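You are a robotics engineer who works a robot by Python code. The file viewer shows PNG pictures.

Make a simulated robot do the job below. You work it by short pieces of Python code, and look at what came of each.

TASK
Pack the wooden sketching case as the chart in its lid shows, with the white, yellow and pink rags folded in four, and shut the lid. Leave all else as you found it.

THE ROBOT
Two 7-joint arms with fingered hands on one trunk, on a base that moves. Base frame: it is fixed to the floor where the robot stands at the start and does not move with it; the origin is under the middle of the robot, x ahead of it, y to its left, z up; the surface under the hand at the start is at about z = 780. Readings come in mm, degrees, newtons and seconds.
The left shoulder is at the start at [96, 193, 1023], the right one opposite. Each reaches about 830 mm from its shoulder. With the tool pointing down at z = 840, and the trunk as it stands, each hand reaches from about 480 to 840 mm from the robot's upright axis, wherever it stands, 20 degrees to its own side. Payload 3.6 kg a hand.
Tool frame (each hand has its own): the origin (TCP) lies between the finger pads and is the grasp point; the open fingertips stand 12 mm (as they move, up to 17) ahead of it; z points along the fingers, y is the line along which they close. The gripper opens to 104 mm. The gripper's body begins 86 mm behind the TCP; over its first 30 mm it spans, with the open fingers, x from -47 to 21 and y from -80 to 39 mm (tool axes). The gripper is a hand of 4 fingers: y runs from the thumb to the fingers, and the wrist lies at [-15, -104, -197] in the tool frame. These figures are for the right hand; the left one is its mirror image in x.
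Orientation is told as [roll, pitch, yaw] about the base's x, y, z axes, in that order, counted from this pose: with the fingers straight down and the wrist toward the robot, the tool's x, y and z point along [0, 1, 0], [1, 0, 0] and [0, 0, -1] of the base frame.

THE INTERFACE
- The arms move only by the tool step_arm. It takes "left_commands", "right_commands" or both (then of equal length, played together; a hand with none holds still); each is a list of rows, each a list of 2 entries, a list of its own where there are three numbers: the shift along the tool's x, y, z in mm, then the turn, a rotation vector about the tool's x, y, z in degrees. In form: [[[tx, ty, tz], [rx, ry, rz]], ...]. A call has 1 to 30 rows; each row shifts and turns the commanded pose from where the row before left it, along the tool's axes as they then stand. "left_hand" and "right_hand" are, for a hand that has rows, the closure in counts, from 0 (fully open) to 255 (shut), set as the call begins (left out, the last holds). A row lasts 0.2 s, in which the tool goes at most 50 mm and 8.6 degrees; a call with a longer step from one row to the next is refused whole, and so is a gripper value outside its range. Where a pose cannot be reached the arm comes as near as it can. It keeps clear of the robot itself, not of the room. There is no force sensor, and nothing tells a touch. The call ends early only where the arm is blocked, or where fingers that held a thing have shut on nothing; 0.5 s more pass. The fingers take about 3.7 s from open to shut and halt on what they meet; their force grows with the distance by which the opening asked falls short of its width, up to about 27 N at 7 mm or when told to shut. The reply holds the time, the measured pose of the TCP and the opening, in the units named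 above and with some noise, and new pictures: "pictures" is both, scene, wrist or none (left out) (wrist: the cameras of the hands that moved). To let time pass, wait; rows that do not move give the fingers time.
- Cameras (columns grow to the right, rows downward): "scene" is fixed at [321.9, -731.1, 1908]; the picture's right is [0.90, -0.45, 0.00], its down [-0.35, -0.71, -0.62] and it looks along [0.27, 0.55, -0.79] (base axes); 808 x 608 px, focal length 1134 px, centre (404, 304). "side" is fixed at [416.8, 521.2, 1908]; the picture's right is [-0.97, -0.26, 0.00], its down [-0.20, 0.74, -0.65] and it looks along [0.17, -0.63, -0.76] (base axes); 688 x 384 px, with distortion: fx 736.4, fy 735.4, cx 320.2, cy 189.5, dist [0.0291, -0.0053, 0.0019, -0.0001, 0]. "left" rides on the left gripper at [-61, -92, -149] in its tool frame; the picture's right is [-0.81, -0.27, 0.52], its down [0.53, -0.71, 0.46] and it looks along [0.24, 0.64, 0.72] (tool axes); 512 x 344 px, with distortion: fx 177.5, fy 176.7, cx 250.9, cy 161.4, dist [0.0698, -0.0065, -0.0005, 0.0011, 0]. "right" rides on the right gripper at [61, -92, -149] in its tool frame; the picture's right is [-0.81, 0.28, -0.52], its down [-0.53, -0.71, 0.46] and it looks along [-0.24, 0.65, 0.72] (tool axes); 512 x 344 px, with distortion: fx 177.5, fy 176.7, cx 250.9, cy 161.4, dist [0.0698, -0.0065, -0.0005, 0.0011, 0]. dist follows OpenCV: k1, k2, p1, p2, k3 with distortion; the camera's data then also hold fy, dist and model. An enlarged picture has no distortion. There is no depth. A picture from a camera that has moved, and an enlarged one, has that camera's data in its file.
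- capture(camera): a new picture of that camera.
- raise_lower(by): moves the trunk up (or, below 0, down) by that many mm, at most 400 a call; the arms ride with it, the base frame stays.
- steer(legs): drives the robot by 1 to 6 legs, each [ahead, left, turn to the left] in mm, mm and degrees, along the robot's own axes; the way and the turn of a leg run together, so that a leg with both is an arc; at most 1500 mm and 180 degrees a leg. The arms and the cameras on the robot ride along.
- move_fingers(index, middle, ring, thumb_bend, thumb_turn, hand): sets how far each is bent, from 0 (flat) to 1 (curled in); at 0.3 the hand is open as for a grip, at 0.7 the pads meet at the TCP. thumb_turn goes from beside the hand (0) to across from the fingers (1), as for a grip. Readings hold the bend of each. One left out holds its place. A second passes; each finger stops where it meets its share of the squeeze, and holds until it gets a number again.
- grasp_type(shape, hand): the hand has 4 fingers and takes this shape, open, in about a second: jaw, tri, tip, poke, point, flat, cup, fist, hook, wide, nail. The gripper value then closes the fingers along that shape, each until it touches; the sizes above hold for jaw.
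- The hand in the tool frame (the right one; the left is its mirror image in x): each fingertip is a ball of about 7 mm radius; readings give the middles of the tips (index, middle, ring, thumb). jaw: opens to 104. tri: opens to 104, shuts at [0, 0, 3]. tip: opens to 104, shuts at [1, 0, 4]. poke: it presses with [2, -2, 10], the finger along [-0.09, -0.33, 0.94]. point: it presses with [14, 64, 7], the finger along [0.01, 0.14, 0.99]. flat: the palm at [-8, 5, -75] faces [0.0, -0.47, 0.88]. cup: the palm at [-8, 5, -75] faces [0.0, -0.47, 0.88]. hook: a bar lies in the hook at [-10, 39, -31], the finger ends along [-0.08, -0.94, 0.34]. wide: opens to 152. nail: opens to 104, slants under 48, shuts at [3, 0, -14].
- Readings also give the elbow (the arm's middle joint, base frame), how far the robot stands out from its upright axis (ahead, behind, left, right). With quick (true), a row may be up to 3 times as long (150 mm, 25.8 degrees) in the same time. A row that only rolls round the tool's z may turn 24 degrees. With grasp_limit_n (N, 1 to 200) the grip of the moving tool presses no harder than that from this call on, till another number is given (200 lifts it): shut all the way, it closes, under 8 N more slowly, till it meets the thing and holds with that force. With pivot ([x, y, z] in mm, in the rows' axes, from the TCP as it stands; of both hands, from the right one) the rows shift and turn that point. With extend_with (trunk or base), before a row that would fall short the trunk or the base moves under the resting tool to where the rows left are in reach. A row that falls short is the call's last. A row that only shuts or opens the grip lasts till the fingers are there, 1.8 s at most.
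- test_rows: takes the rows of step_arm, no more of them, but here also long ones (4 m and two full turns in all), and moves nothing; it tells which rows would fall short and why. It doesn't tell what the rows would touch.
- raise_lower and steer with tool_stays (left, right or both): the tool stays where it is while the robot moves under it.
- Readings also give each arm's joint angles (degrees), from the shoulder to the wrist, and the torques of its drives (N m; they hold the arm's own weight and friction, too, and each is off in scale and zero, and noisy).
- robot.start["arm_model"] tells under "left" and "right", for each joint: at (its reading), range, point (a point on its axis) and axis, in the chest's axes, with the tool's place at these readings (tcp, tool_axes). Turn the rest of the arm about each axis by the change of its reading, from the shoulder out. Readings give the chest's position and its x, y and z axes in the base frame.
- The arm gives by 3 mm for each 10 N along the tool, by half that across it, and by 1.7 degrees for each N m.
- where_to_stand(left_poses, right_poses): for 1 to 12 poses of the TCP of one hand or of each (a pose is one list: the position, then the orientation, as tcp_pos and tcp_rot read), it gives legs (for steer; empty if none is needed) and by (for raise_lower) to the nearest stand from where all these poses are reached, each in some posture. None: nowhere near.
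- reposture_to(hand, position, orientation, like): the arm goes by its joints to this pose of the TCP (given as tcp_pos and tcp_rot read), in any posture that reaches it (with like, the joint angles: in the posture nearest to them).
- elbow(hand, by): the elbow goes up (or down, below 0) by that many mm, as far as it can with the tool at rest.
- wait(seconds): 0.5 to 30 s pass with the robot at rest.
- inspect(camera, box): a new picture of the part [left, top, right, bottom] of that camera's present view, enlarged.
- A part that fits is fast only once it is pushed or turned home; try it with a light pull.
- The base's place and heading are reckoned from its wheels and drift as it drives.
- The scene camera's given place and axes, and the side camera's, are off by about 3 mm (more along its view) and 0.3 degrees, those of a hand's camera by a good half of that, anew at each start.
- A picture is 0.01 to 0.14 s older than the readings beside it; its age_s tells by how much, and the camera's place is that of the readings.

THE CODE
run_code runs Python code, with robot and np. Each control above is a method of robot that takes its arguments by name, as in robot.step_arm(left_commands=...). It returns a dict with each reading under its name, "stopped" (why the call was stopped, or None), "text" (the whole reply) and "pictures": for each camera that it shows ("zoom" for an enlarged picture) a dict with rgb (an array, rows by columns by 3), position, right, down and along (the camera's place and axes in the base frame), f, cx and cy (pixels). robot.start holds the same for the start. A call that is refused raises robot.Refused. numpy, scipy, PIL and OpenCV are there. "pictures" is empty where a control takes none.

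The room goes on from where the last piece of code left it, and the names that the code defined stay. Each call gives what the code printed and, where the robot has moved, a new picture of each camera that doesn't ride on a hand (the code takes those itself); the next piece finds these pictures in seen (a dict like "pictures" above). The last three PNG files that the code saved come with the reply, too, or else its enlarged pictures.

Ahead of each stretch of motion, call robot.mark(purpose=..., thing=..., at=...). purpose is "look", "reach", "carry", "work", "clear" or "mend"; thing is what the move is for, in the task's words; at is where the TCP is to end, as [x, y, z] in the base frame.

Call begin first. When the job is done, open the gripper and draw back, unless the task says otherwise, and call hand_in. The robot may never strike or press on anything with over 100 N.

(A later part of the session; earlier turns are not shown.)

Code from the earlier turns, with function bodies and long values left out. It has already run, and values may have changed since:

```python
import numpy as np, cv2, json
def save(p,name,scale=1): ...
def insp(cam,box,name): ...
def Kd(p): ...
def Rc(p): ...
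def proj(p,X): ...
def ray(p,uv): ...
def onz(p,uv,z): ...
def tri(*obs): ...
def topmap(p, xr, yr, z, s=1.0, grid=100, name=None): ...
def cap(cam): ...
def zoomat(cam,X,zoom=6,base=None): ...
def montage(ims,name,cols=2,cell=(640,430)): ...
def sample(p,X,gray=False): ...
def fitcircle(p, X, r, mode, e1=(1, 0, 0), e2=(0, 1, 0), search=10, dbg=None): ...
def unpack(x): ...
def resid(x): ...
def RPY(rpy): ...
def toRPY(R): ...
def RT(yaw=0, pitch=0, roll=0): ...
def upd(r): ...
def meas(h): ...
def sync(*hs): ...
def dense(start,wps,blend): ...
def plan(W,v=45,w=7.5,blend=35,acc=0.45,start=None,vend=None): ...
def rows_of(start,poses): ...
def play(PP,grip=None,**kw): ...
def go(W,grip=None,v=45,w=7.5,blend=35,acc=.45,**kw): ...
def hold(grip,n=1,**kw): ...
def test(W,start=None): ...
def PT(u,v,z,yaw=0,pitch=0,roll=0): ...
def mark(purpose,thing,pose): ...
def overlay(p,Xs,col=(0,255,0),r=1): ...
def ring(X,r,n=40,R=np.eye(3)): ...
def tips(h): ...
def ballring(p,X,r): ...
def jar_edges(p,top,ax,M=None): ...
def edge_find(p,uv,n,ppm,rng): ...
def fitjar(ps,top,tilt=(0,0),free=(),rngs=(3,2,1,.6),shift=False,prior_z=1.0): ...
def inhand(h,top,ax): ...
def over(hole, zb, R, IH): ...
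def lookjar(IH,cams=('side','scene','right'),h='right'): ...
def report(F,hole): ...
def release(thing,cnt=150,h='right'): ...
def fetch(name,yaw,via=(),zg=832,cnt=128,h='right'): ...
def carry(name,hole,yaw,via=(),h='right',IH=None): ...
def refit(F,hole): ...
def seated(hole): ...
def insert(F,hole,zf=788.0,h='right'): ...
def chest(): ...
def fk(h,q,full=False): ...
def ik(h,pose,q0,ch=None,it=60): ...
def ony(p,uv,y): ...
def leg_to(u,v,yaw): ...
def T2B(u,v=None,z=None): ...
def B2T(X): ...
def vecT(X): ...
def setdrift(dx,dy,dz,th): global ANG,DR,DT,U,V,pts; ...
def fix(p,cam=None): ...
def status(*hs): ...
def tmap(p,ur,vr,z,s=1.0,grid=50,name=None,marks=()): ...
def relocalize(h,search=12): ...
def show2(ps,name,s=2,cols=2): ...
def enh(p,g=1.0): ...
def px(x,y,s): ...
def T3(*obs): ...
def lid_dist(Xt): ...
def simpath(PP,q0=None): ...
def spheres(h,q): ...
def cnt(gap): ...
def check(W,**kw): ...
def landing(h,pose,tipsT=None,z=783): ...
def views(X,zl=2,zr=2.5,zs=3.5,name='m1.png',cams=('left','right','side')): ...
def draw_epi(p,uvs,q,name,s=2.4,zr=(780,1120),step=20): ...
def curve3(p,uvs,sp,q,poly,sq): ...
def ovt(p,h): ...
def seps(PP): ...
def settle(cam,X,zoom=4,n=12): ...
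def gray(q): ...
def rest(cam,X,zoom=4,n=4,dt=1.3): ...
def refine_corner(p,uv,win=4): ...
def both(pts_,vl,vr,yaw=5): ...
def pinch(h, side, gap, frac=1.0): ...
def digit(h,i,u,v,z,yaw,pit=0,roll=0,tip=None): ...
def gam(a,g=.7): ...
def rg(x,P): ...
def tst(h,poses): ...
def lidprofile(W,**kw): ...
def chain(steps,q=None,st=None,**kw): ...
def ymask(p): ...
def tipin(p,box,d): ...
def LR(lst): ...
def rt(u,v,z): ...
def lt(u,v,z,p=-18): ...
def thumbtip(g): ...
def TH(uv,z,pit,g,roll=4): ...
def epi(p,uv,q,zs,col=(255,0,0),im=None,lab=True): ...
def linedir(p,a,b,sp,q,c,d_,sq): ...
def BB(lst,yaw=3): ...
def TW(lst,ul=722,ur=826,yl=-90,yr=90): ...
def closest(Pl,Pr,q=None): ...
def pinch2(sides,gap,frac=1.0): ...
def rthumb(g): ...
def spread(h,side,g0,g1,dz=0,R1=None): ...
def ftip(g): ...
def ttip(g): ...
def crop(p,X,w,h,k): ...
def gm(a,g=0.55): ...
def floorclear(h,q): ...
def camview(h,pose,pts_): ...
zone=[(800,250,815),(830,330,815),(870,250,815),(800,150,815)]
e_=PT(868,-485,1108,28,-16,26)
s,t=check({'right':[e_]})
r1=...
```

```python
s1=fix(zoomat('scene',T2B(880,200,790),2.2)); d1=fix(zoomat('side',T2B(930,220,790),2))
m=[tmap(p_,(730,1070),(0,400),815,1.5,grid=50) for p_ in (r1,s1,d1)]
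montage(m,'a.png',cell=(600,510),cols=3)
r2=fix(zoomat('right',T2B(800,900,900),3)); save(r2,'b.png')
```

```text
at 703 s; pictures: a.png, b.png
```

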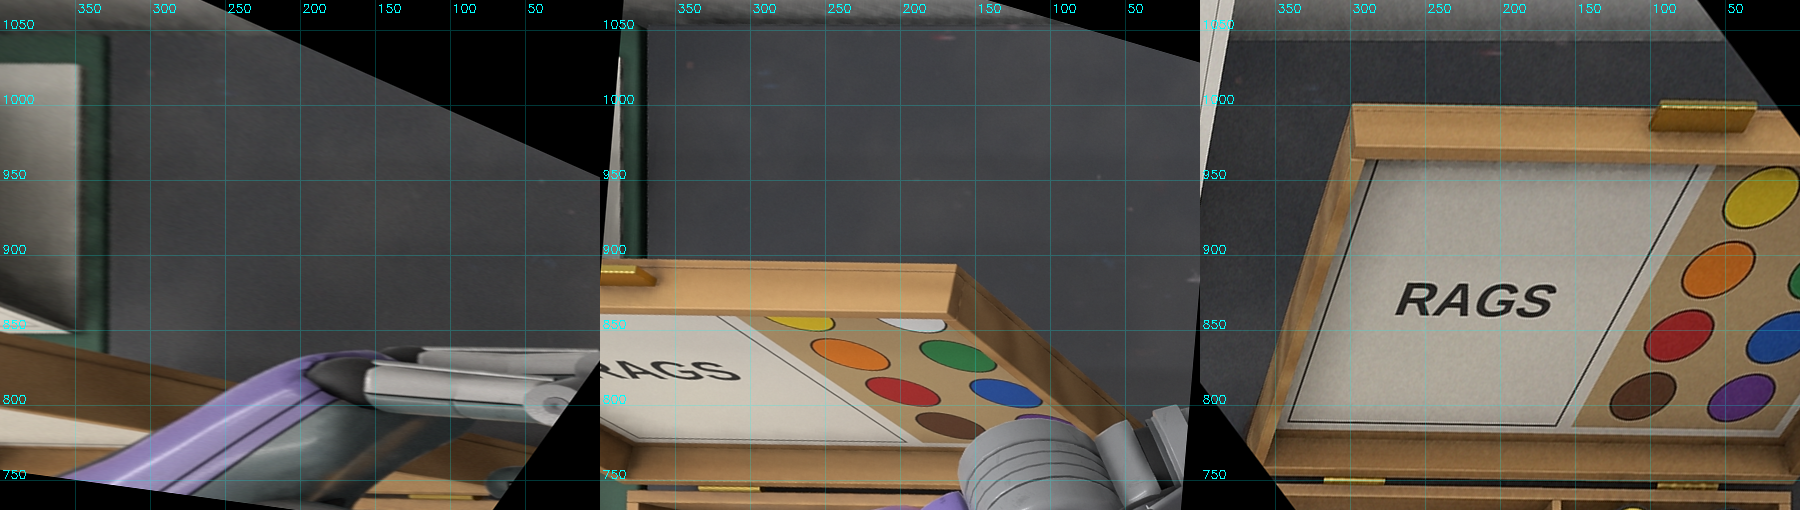

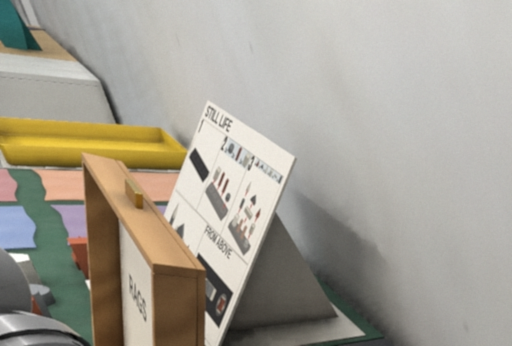

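```python
X=T2B(868,-460,850)
l1=fix(zoomat('left',X,3)); d1=fix(zoomat('side',X,5))
W={'left':[PT(725,-270,905,-38,0,-12)]}
s,t=check(W)
if 'short' not in t:
    mark('reach','pink rag',PT(785,-405,792))
    go(W,{'left':cnt(40)},v=35,w=8)
    status('left')
    r1=fix(zoomat('right',T2B(830,200,810),6))
    l1=fix(zoomat('left',X,2.5)); d1=fix(zoomat('side',X,5))
    montage([r1,tmap(r1,(730,950),(0,360),815,2,grid=50),enh(l1),enh(d1)],'a.png',cell=(768,520))
```

```text
{'ik': 0, 'lid': 75, 'arms': 262, 'wall': 261, 'q': {'left': array([ 147.,   39., -103.,  110.,   93.,  -48.,   39.])}, 'elb': {'left': array([ 542.,   94., 1110.])}} every row is in reach
left T [ 724.5 -270.8  904.4] rpy [-11.6  -0.1 -38. ] err [-0.5 -0.8 -0.6] [ 0.1 -0.4 -0. ] gap 40.6 q [146.6, 39.4, -101.8, 110.1, 92.0, -48.9, 39.4] elb [ 543.   93. 1108.]
t 705.3 stopped None
at 705 s; pictures: scene, side, a.png
```

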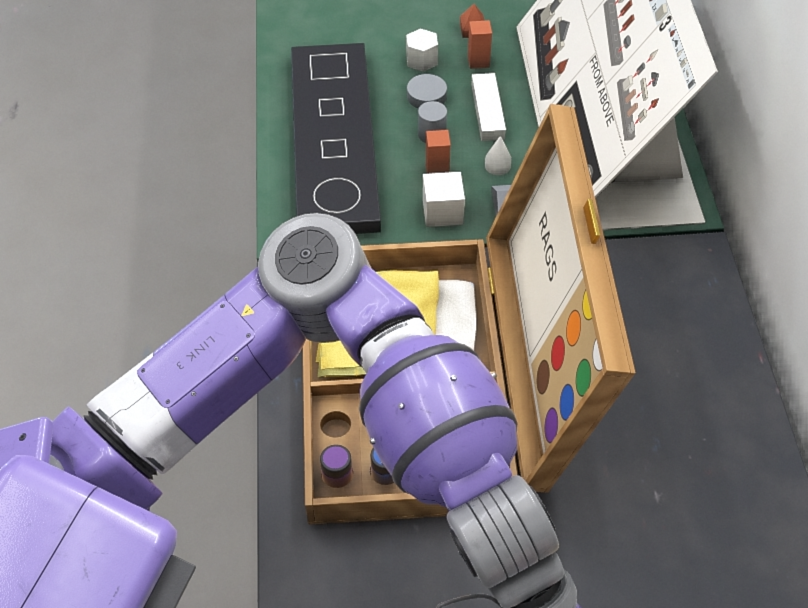

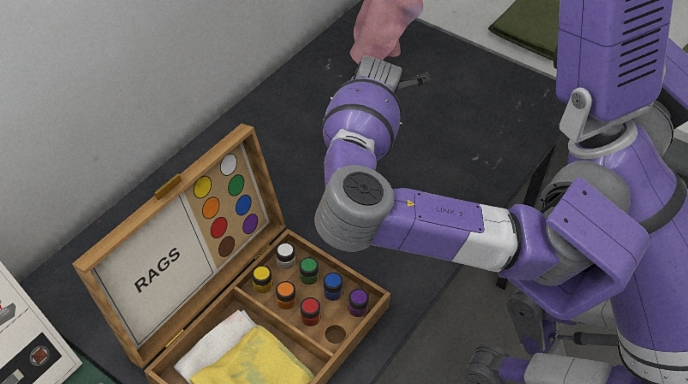

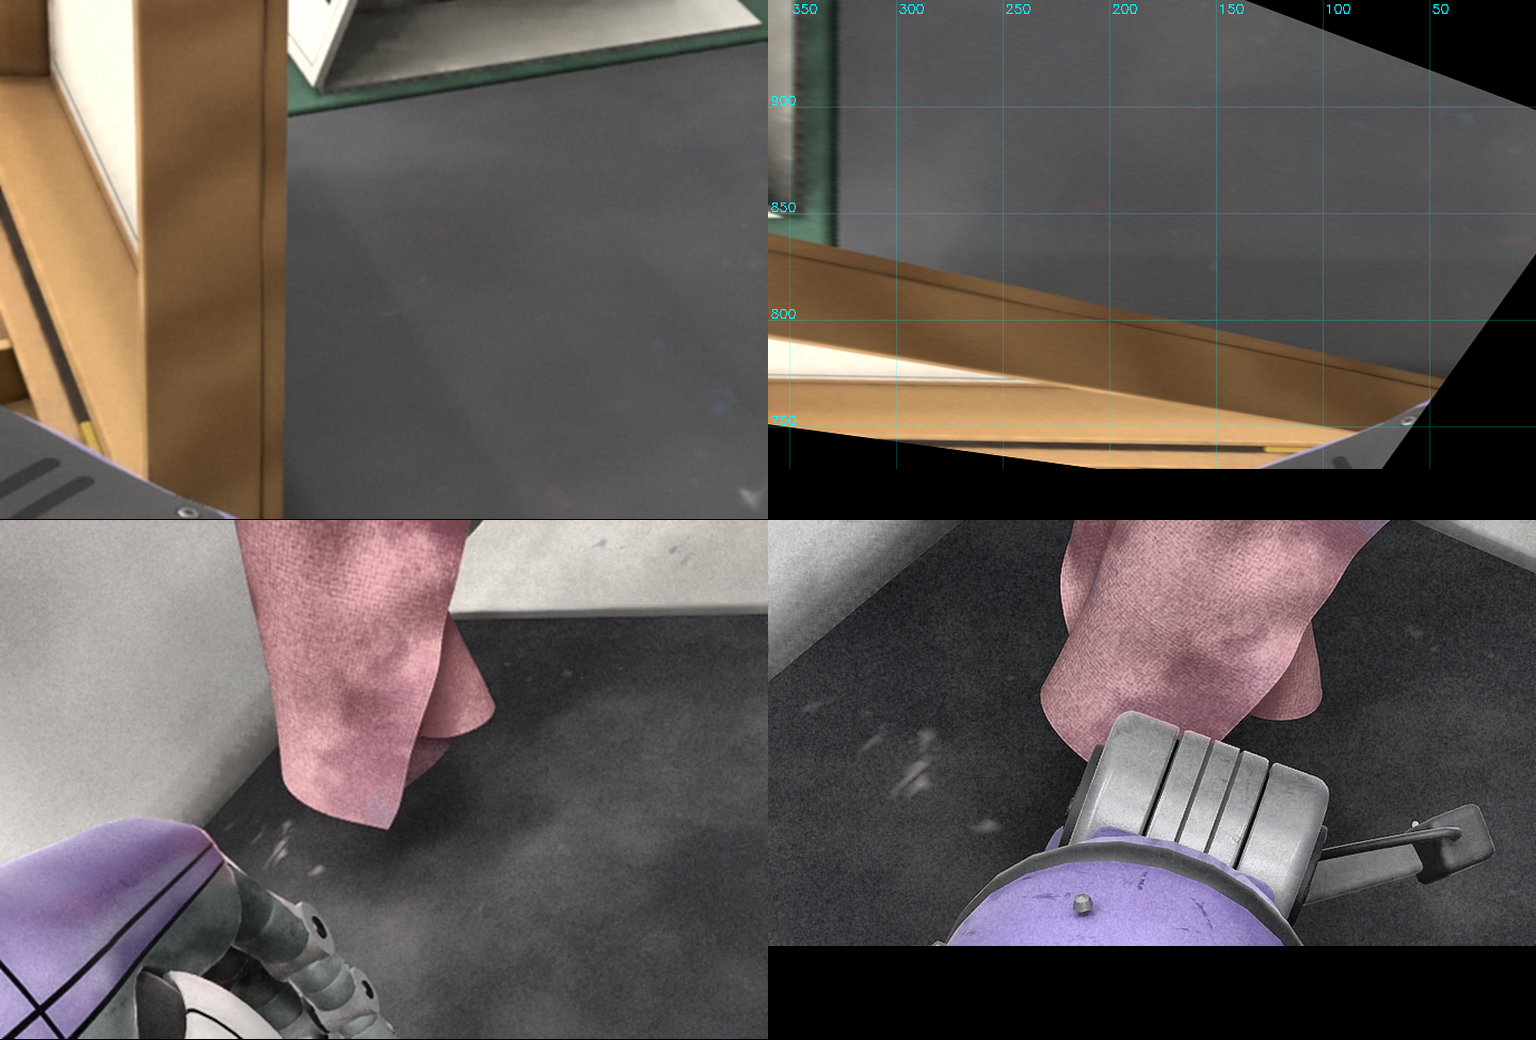

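```python
import inspect
status()
```

```text
left T [ 724.5 -270.8  904.4] rpy [-11.6  -0.1 -38. ] err [-0.5 -0.8 -0.6] [ 0.1 -0.4 -0. ] gap 40.6 q [146.6, 39.4, -101.8, 110.1, 92.0, -48.9, 39.4] elb [ 543.   93. 1108.]
right T [ 867.3 -485.8 1107.7] rpy [ 26.  -16.2  28.1] err [-0.7 -0.8 -0.3] [ 0.  -0.2  0.1] gap 0.0 q [-28.0, 135.2, 87.5, 55.1, 133.6, -67.0, -11.5] elb [ 519. -667. 1128.]
t 705.3 stopped None
at 705 s; pictures: none, as the robot has not moved
```

```python
pl_=cap('left');pr_=cap('right');ps_=cap('scene');pd_=cap('side')
Xk=T2B(862,-450,920)
a=fix(zoomat('left',Xk,1.3));b=fix(zoomat('side',Xk,2.2));c_=fix(zoomat('scene',Xk,2))
montage([a,pr_,b,c_],'m1.png',cell=(768,520))
montage([ps_,pd_],'m2.png',cell=(808,608))
```

```text
at 705 s; pictures: m1.png, m2.png
```

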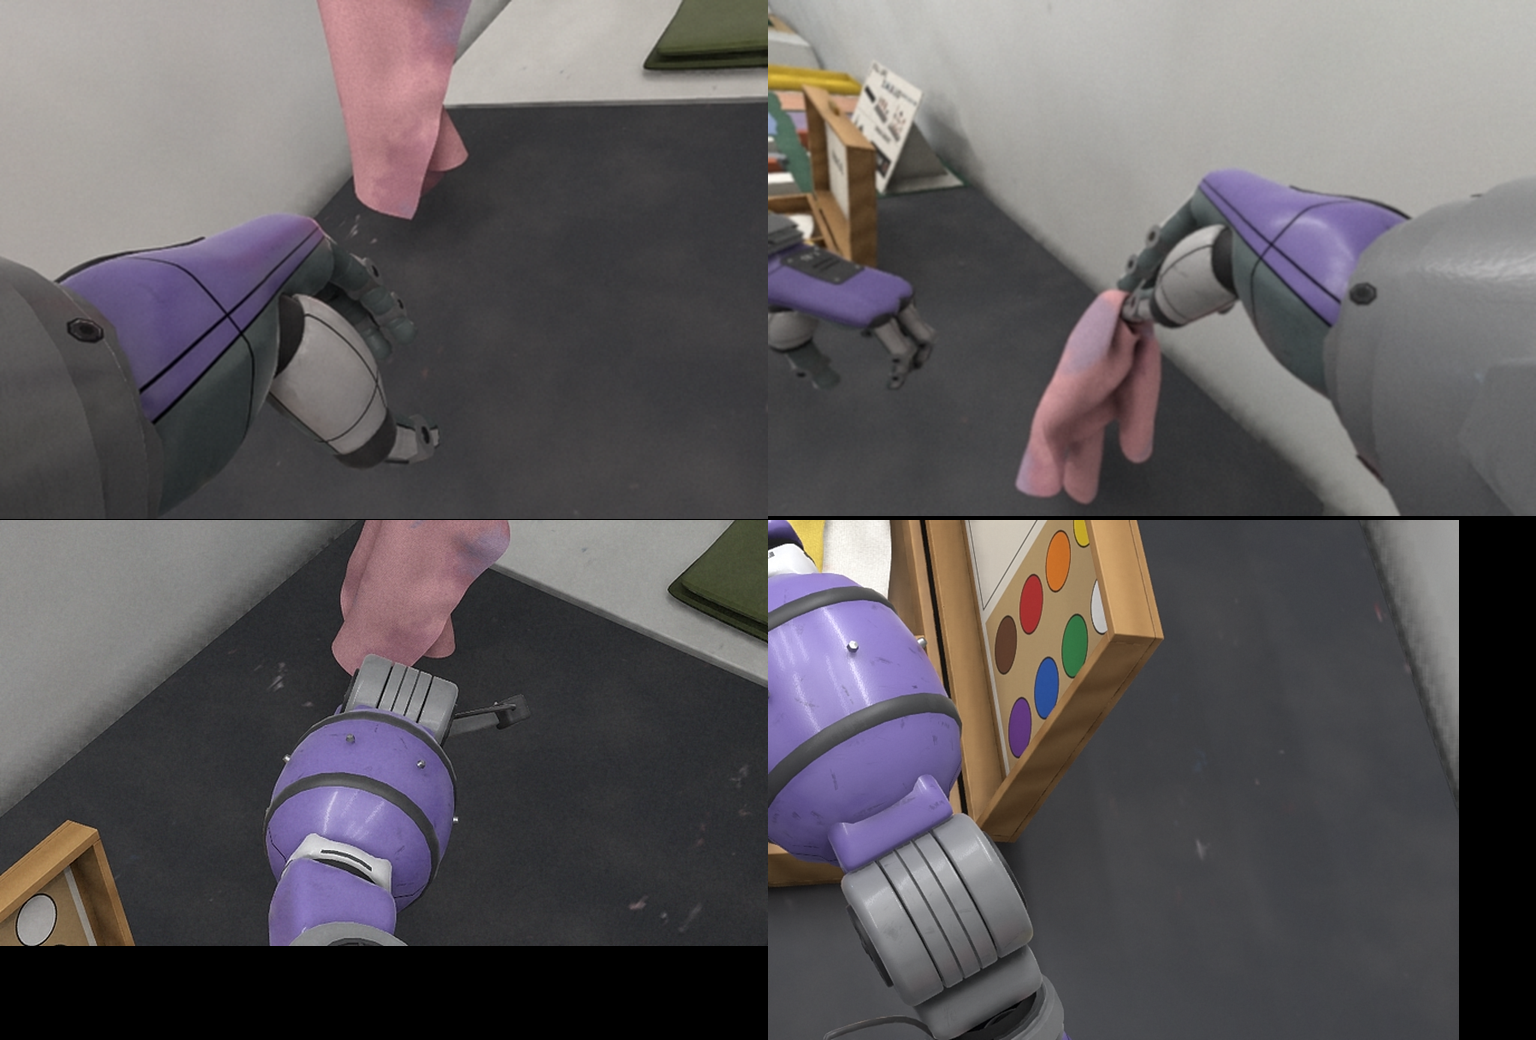

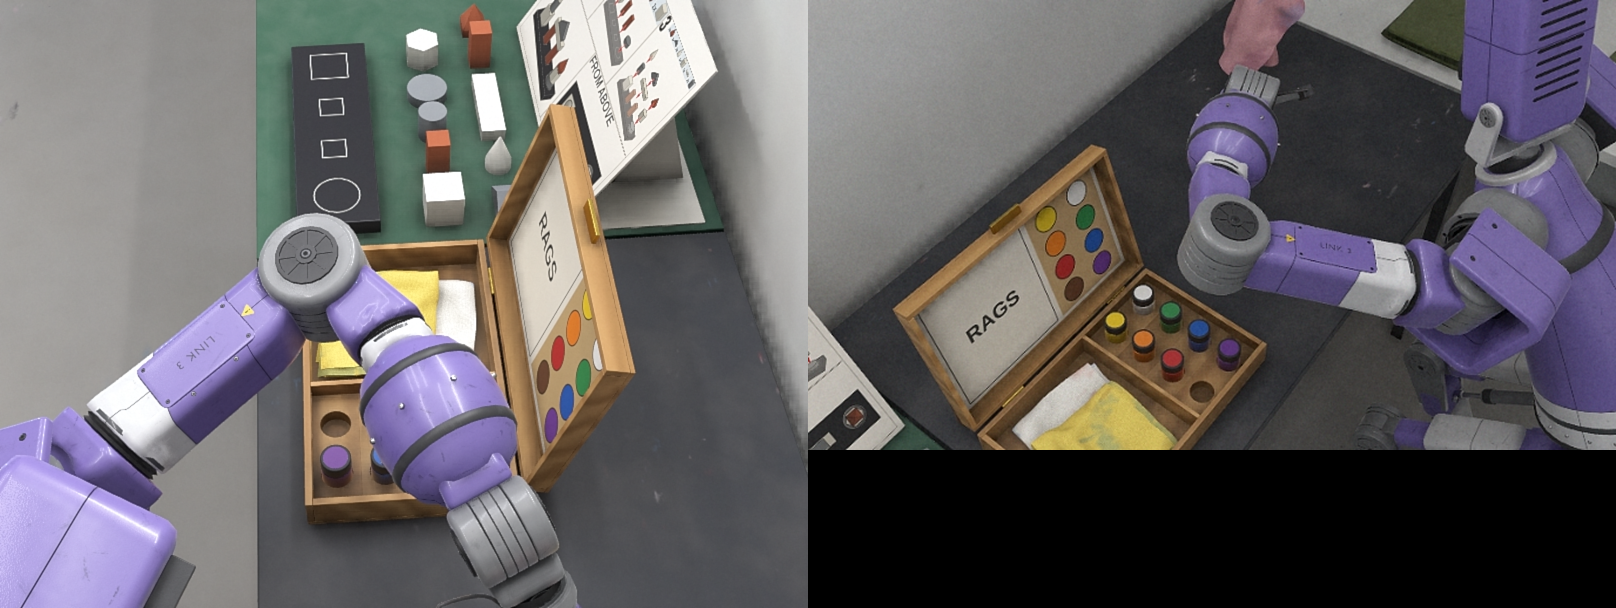

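```python
Wr=[PT(815,-440,1095,24,-12,20),PT(792,-470,1045,18,-8,14),PT(785,-540,990,12,-4,6),PT(780,-600,930,6,0,0),PT(778,-635,885,2,0,0)]
s,t=check({'right':Wr},v=22)
print(floorclear('right',s['q']['right']))
q1=fix(zoomat('left',T2B(862,-445,840),3));q2=fix(zoomat('right',T2B(862,-445,840),3.5));q3=fix(zoomat('side',T2B(862,-445,840),5))
montage([q1,q2,q3],'m1.png',cell=(768,520))
```

```text
{'ik': 0, 'lid': 453, 'arms': 197, 'wall': 153, 'q': {'right': array([-19., 107.,  58., 102.,  82., -57.,  30.])}, 'elb': {'right': array([ 404., -759., 1079.])}} every row is in reach
[(110, 19), (113, 20), (133, 15)]
at 705 s; pictures: scene, side, m1.png
```

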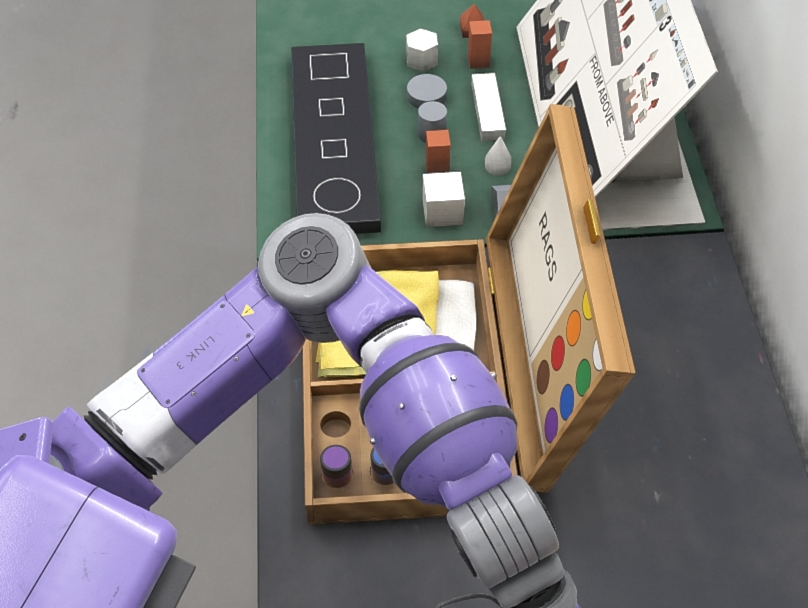

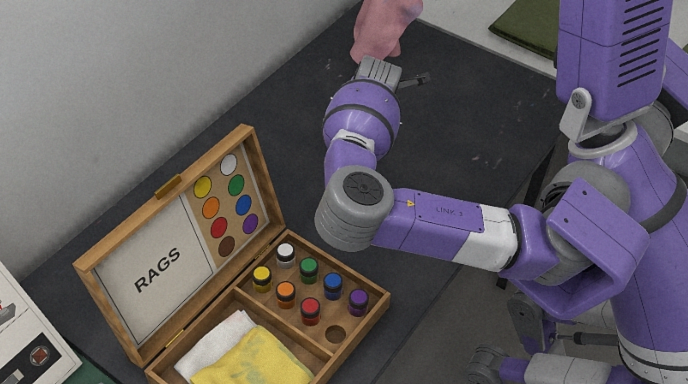

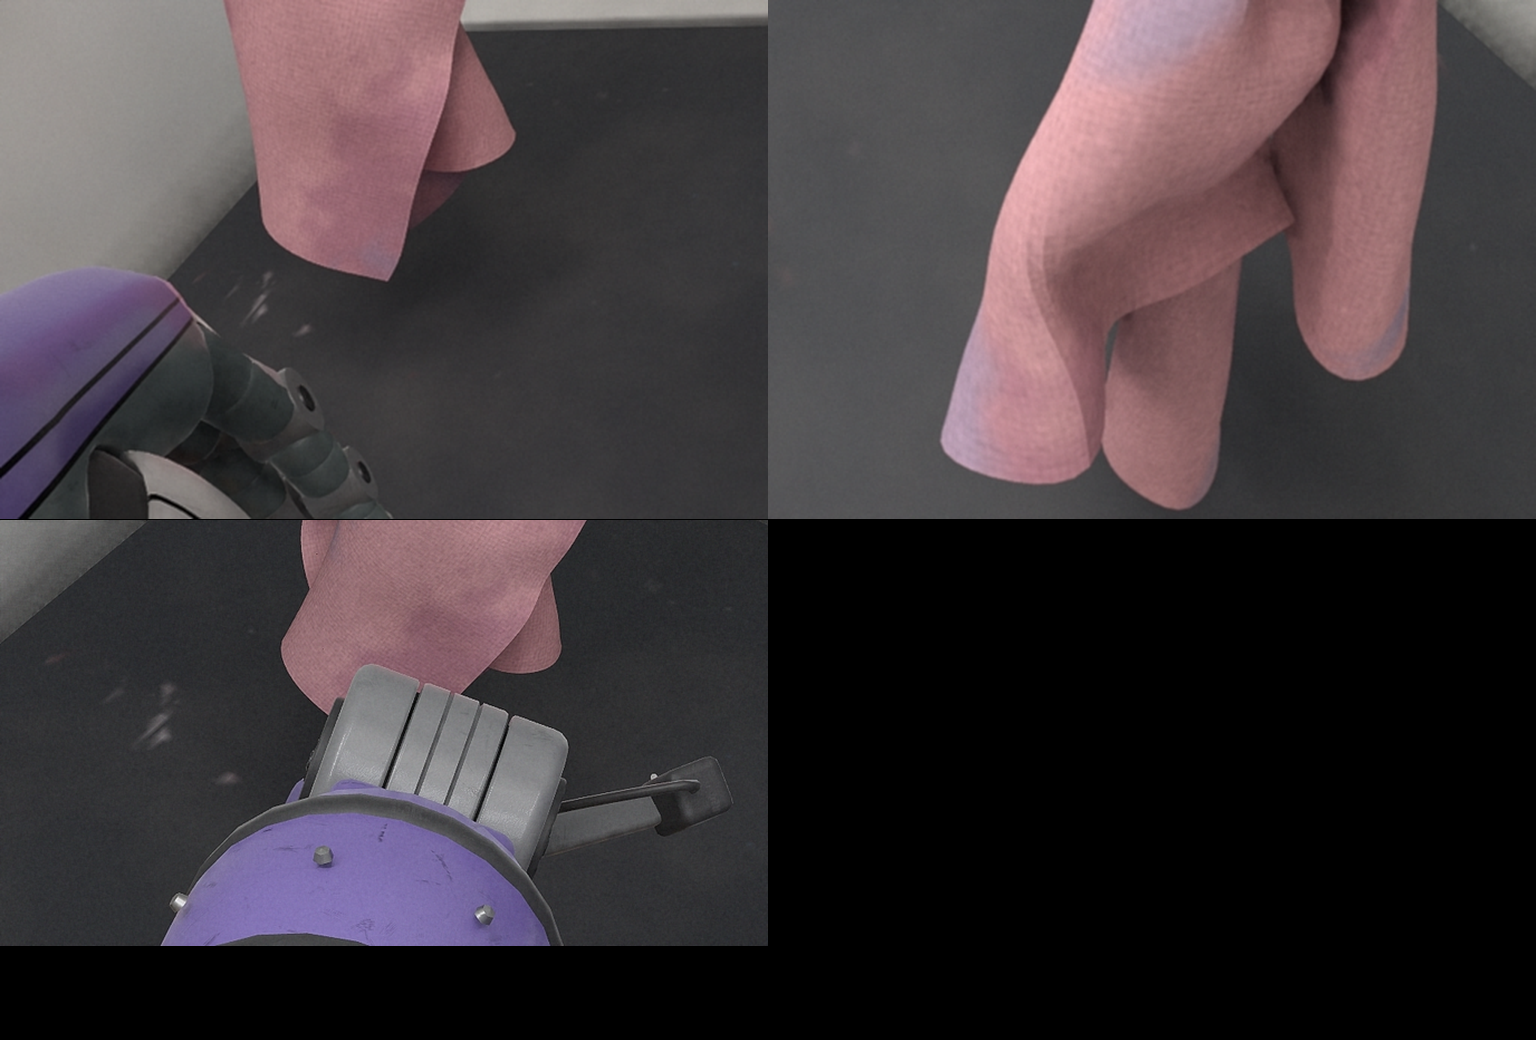

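```python
mark('work','pink rag',Wr[-1])
go({'right':Wr},v=22)
status()
Xk=T2B(790,-430,785)
pl_=fix(cap('left'));pr_=fix(cap('right'))
q1=fix(zoomat('left',Xk,2));q3=fix(zoomat('side',Xk,3))
a=tmap(pl_,(640,940),(-700,-260),784,1.7);b=tmap(pr_,(640,940),(-700,-260),784,1.7)
montage([q1,pr_,a,b],'m1.png',cell=(768,520))
```

```text
left T [ 724.5 -271.   904.7] rpy [-11.8  -0.2 -38. ] err [-0.5 -1.  -0.3] [-0.1 -0.3 -0. ] gap 40.6 q [147.4, 39.3, -102.7, 110.1, 92.6, -48.3, 39.4] elb [ 542.   93. 1110.]
right T [ 777.9 -635.5  884.4] rpy [ 0.  -0.1  2. ] err [-0.1 -0.5 -0.6] [-0.  -0.1 -0. ] gap 0.0 q [-19.3, 106.9, 59.3, 102.5, 81.8, -56.9, 30.4] elb [ 404. -760. 1076.]
t 709.6 stopped None
at 710 s; pictures: scene, side, m1.png
```

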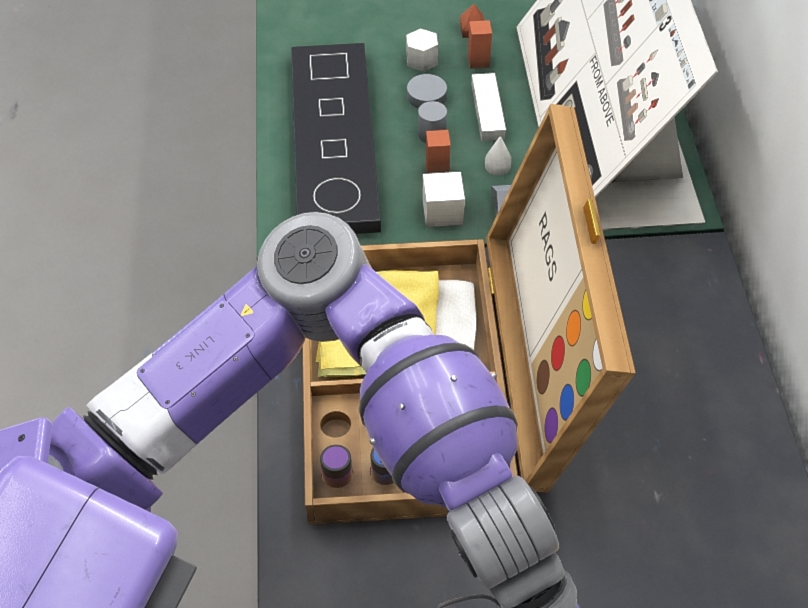

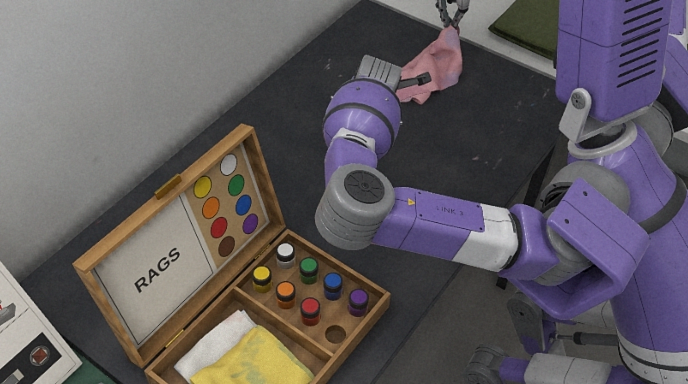

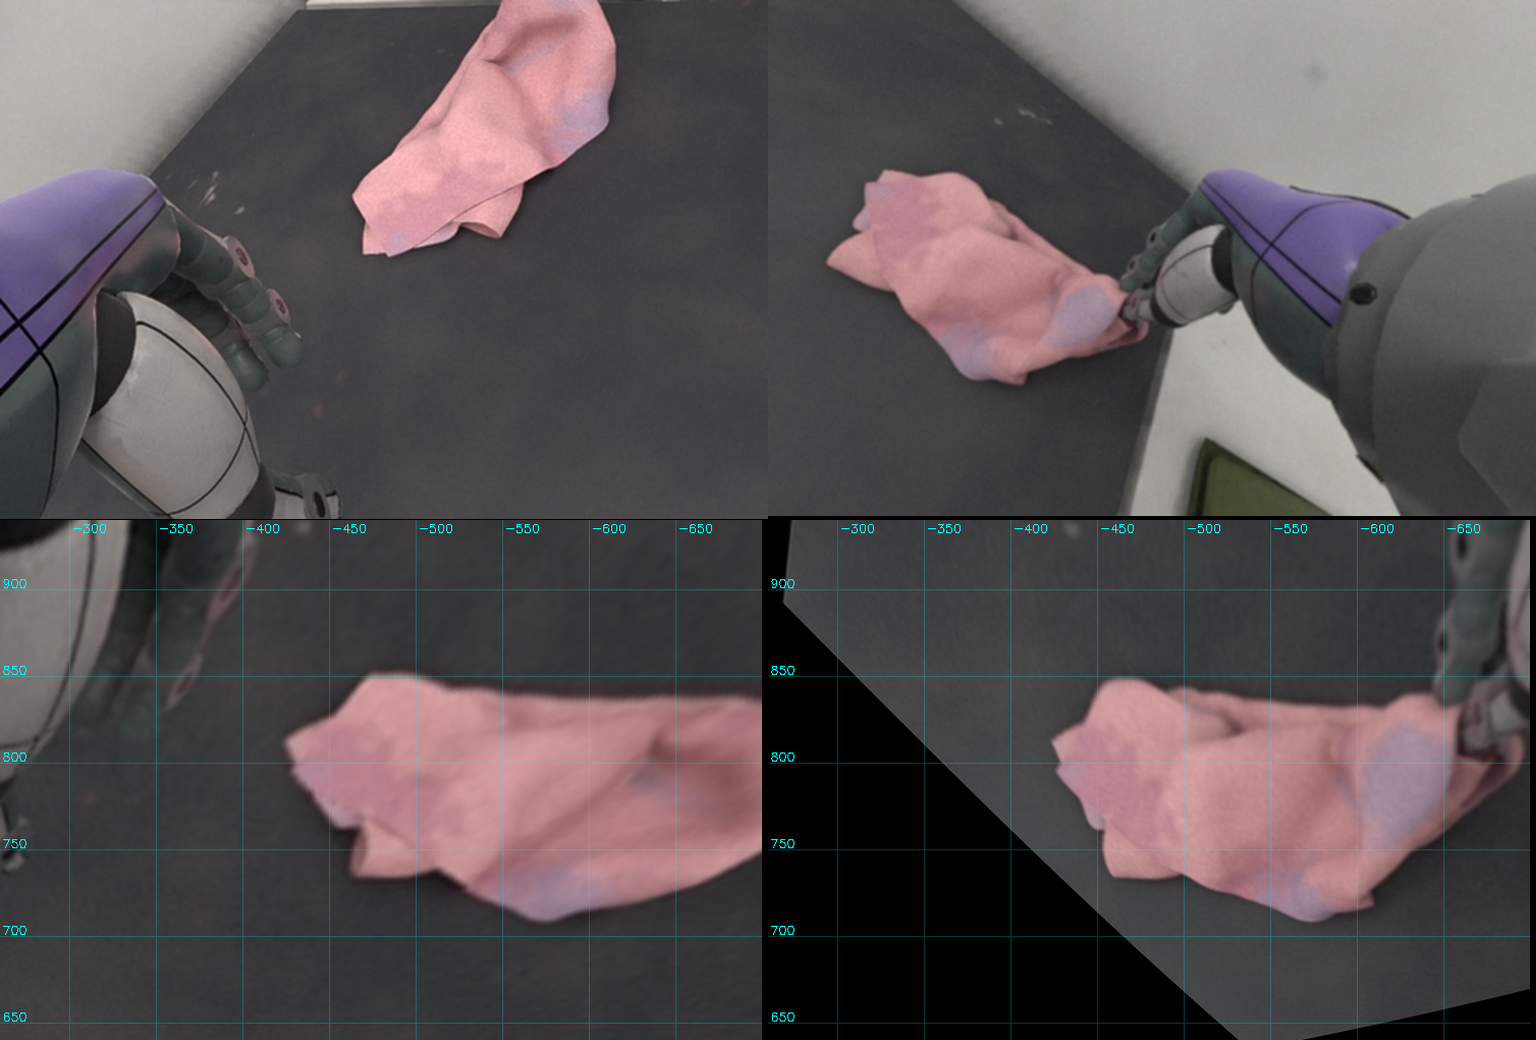

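```python
Xk=T2B(795,-455,787)
q1=fix(zoomat('left',Xk,6));q2=fix(zoomat('right',Xk,6));q3=fix(zoomat('side',Xk,6));q4=fix(zoomat('scene',Xk,6))
montage([enh(q1),enh(q2),q3,q4],'m1.png',cell=(768,520))
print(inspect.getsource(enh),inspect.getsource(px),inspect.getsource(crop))
```

```text
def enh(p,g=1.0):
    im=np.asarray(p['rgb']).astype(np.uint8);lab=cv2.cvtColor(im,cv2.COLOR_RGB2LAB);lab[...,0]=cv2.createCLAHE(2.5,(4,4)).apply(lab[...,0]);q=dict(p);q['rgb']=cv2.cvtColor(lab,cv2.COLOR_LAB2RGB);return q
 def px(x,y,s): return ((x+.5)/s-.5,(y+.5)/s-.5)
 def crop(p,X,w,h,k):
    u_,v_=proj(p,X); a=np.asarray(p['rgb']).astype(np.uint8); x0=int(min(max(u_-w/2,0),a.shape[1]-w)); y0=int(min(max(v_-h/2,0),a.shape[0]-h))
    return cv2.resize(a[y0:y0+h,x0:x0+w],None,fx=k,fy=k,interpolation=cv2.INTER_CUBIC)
at 710 s; pictures: m1.png
```

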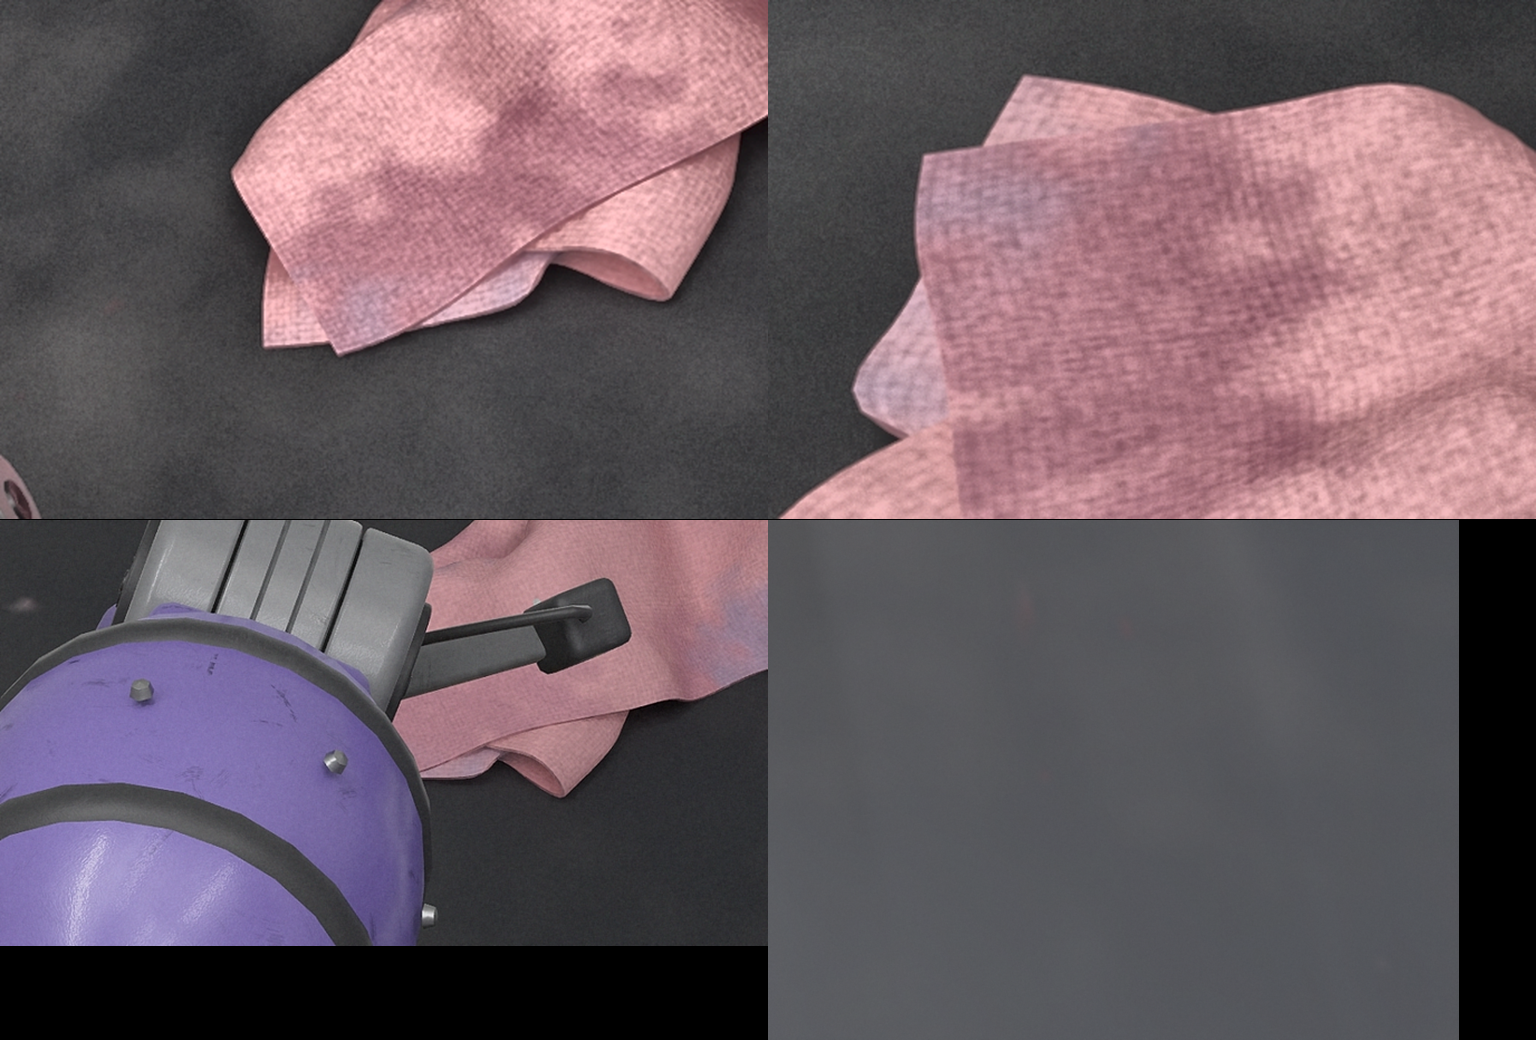

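```python
K1=T3((q1,px(339,355,1.5)),(q2,px(156,155,1.5)))
K2=T3((q1,px(263,348,1.5)),(q2,px(256,75,1.5)))
Xk=T2B(735,-600,795)
w1=fix(zoomat('left',Xk,5));w2=fix(zoomat('right',Xk,3));w3=fix(zoomat('side',Xk,6));w4=fix(zoomat('right',T2B(770,-640,850),3))
montage([enh(w1),enh(w2),enh(w3),enh(w4)],'m1.png',cell=(768,520))
```

```text
[ 794.2 -427.2  784.2] [0.4, 0.4]
[ 812.4 -424.2  783.4] [0.2, 0.2]
at 710 s; pictures: m1.png
```

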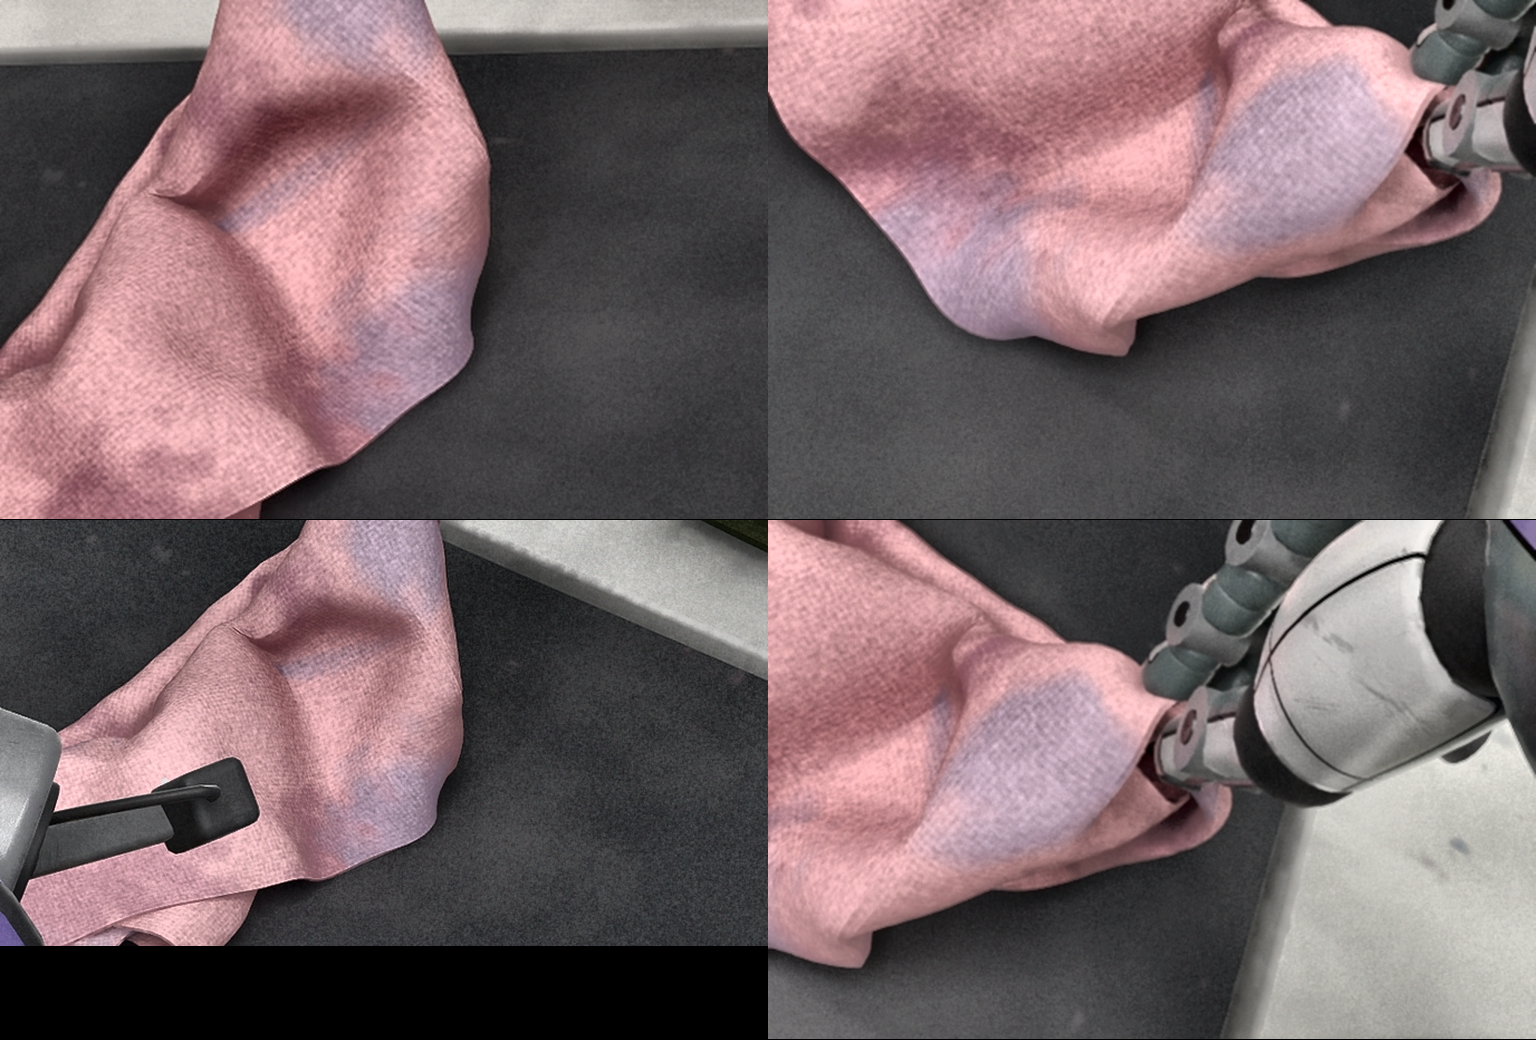

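```python
for yaw in(-40,-60,-80,-95):
  for (u_,v_,pit,rl) in((735,-470,0,25),(735,-470,0,45),(735,-520,0,35),(735,-470,15,35)):
    W={'right':[PT(775,-560,1010,-8,0,8),PT(765,-480,1090,yaw*.4,0,rl*.6),PT(u_,v_,1185,yaw,pit,rl)]}
    s=simpath(plan(W,v=45,w=8));print(yaw,u_,v_,pit,rl,s)
print([ (j['range']) for j in robot.start['arm_model']['right']['joints']] if 'joints' in robot.start['arm_model']['right'] else robot.start['arm_model']['right'])
```

```text
-40 735 -470 0 25 {'ik': 0, 'lid': 482, 'arms': 223, 'wall': 242, 'q': {'right': array([  8., 134.,  73.,  96.,  97., -90.,  94.])}, 'elb': {'right': array([ 423., -673., 1227.])}}
-40 735 -470 0 45 {'ik': 0, 'lid': 492, 'arms': 225, 'wall': 242, 'q': {'right': array([  7., 121.,  75., 110.,  90., -77., 108.])}, 'elb': {'right': array([ 399., -720., 1181.])}}
-40 735 -520 0 35 {'ik': 0, 'lid': 499, 'arms': 225, 'wall': 242, 'q': {'right': array([  8., 122.,  74., 102.,  93., -84.,  93.])}, 'elb': {'right': array([ 398., -719., 1184.])}}
-40 735 -470 15 35 {'ik': 0, 'lid': 490, 'arms': 225, 'wall': 242, 'q': {'right': array([  5., 130.,  74.,  92., 107., -87.,  98.])}, 'elb': {'right': array([ 423., -690., 1208.])}}
-60 735 -470 0 25 {'ik': 0, 'lid': 468, 'arms': 219, 'wall': 242, 'q': {'right': array([   9.,  142.,   70.,   95.,   95., -100.,  113.])}, 'elb': {'right': array([ 431., -639., 1252.])}}
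-60 735 -470 0 45 {'ik': 0, 'lid': 486, 'arms': 222, 'wall': 242, 'q': {'right': array([  9., 130.,  73., 112.,  84., -90., 131.])}, 'elb': {'right': array([ 410., -688., 1218.])}}
-60 735 -520 0 35 {'ik': 0, 'lid': 488, 'arms': 223, 'wall': 242, 'q': {'right': array([ 10., 129.,  70., 104.,  88., -95., 115.])}, 'elb': {'right': array([ 406., -693., 1215.])}}
-60 735 -470 15 35 {'ik': 0, 'lid': 485, 'arms': 221, 'wall': 242, 'q': {'right': array([  8., 134.,  72.,  95., 101., -94., 121.])}, 'elb': {'right': array([ 423., -672., 1228.])}}
-80 735 -470 0 25 {'ik': np.float64(14.9), 'lid': 454, 'arms': 216, 'wall': 242, 'q': {'right': array([   3.,  145.,   76.,   93.,   91., -113.,  131.])}, 'elb': {'right': array([ 457., -624., 1246.])}}
-80 735 -470 0 45 {'ik': 0, 'lid': 474, 'arms': 219, 'wall': 242, 'q': {'right': array([  10.,  142.,   70.,  107.,   85., -103.,  149.])}, 'elb': {'right': array([ 429., -639., 1253.])}}
-80 735 -520 0 35 {'ik': 0, 'lid': 476, 'arms': 220, 'wall': 242, 'q': {'right': array([  10.,  139.,   67.,  100.,   88., -106.,  134.])}, 'elb': {'right': array([ 423., -654., 1245.])}}
-80 735 -470 15 35 {'ik': 0, 'lid': 475, 'arms': 218, 'wall': 242, 'q': {'right': array([   8.,  142.,   70.,   94.,  100., -102.,  141.])}, 'elb': {'right': array([ 432., -640., 1250.])}}
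-95 735 -470 0 25 {'ik': np.float64(42.4), 'lid': 445, 'arms': 214, 'wall': 242, 'q': {'right': array([   6.,  145.,   71.,   95.,   94., -113.,  143.])}, 'elb': {'right': array([ 448., -624., 1252.])}}
-95 735 -470 0 45 {'ik': np.float64(16.7), 'lid': 454, 'arms': 204, 'wall': 242, 'q': {'right': array([   5.,  145.,   73.,  105.,   84., -113.,  159.])}, 'elb': {'right': array([ 450., -624., 1251.])}}
-95 735 -520 0 35 {'ik': np.float64(4.7), 'lid': 467, 'arms': 217, 'wall': 242, 'q': {'right': array([   9.,  145.,   65.,   95.,   89., -113.,  145.])}, 'elb': {'right': array([ 438., -625., 1258.])}}
-95 735 -470 15 35 {'ik': np.float64(5.7), 'lid': 467, 'arms': 215, 'wall': 242, 'q': {'right': array([   3.,  145.,   77.,   92.,   96., -113.,  155.])}, 'elb': {'right': array([ 457., -624., 1246.])}}
{'at': [53.43, 118.9, 25.63, 120.91, 114.79, -78.61, 39.88], 'range': [[-66.0, 170.0], [-23.0, 147.0], [-147.0, 147.0], [2.0, 144.0], [-164.0, 164.0], [-115.0, 115.0], [-172.0, 172.0]], 'point': [[20.0, -124.6, 0.0], [20.0, -192.6, 0.0], [-16.3, -274.6, 26.9], [-94.3, -459.7, 117.5], [-63.7, -420.5, 200.4], [14.5, -297.3, 331.0], [67.3, -297.2, 315.7]], 'axis': [[0.0, -1.0, 0.0], [-0.5958, 0.0, -0.8031], [-0.3882, -0.8754, 0.288], [-0.8916, 0.4358, 0.1228], [0.3993, 0.629, 0.667], [0.1801, -0.7671, 0.6157], [0.9601, 0.0009, -0.2797]], 'slides': [False, False, False, False, False, False, False], 'tcp': [216.2, -282.1, 235.5], 'tool_axes': [[-0.001, 1.0, -0.0001], [0.8012, 0.0008, 0.5984], [0.5984, 0.0005, -0.8012]]}
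at 710 s; pictures: none, as the robot has not moved
```

```python
Wr=[PT(772,-545,1005,-10,0,10),PT(752,-465,1085,-32,-4,22),PT(738,-445,1185,-60,-10,34)]
s,t=check({'right':Wr},v=26,w=5)
if 'every row' in t and s['ik']<1:
    mark('mend','pink rag',Wr[-1])
    go({'right':Wr},v=26,w=5)
    status()
    rest('left',T2B(760,-440,920),2,n=5,dt=1.6)
    Xk=T2B(765,-440,930)
    q1=fix(zoomat('left',Xk,1.8));q2=fix(zoomat('right',Xk,2.5));q3=fix(zoomat('side',Xk,4));pl_=fix(cap('left'))
    montage([enh(q1),enh(q2),q3,pl_],'m1.png',cell=(768,520))
```

```text
{'ik': 0, 'lid': 454, 'arms': 202, 'wall': 242, 'q': {'right': array([  9., 142.,  72., 107.,  84., -97., 125.])}, 'elb': {'right': array([ 431., -640., 1251.])}} every row is in reach
left T [ 724.4 -271.1  904.7] rpy [-11.7  -0.2 -38. ] err [-0.6 -1.1 -0.3] [-0.  -0.4 -0. ] gap 40.6 q [147.4, 39.3, -102.7, 110.1, 92.6, -48.3, 39.4] elb [ 542.   93. 1110.]
right T [ 737.4 -445.1 1184.3] rpy [ 34.1 -10.2 -60.1] err [-0.6 -0.1 -0.7] [-0.2 -0.1 -0.1] gap 0.0 q [9.2, 141.7, 71.1, 107.1, 84.1, -96.9, 125.2] elb [ 429. -639. 1252.]
t 713.9 stopped None
change 2983 716.1
change 921 717.7
change 80207 719.3
change 69184 720.9
change 0 722.5
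at 722 s; pictures: scene, side, m1.png
```

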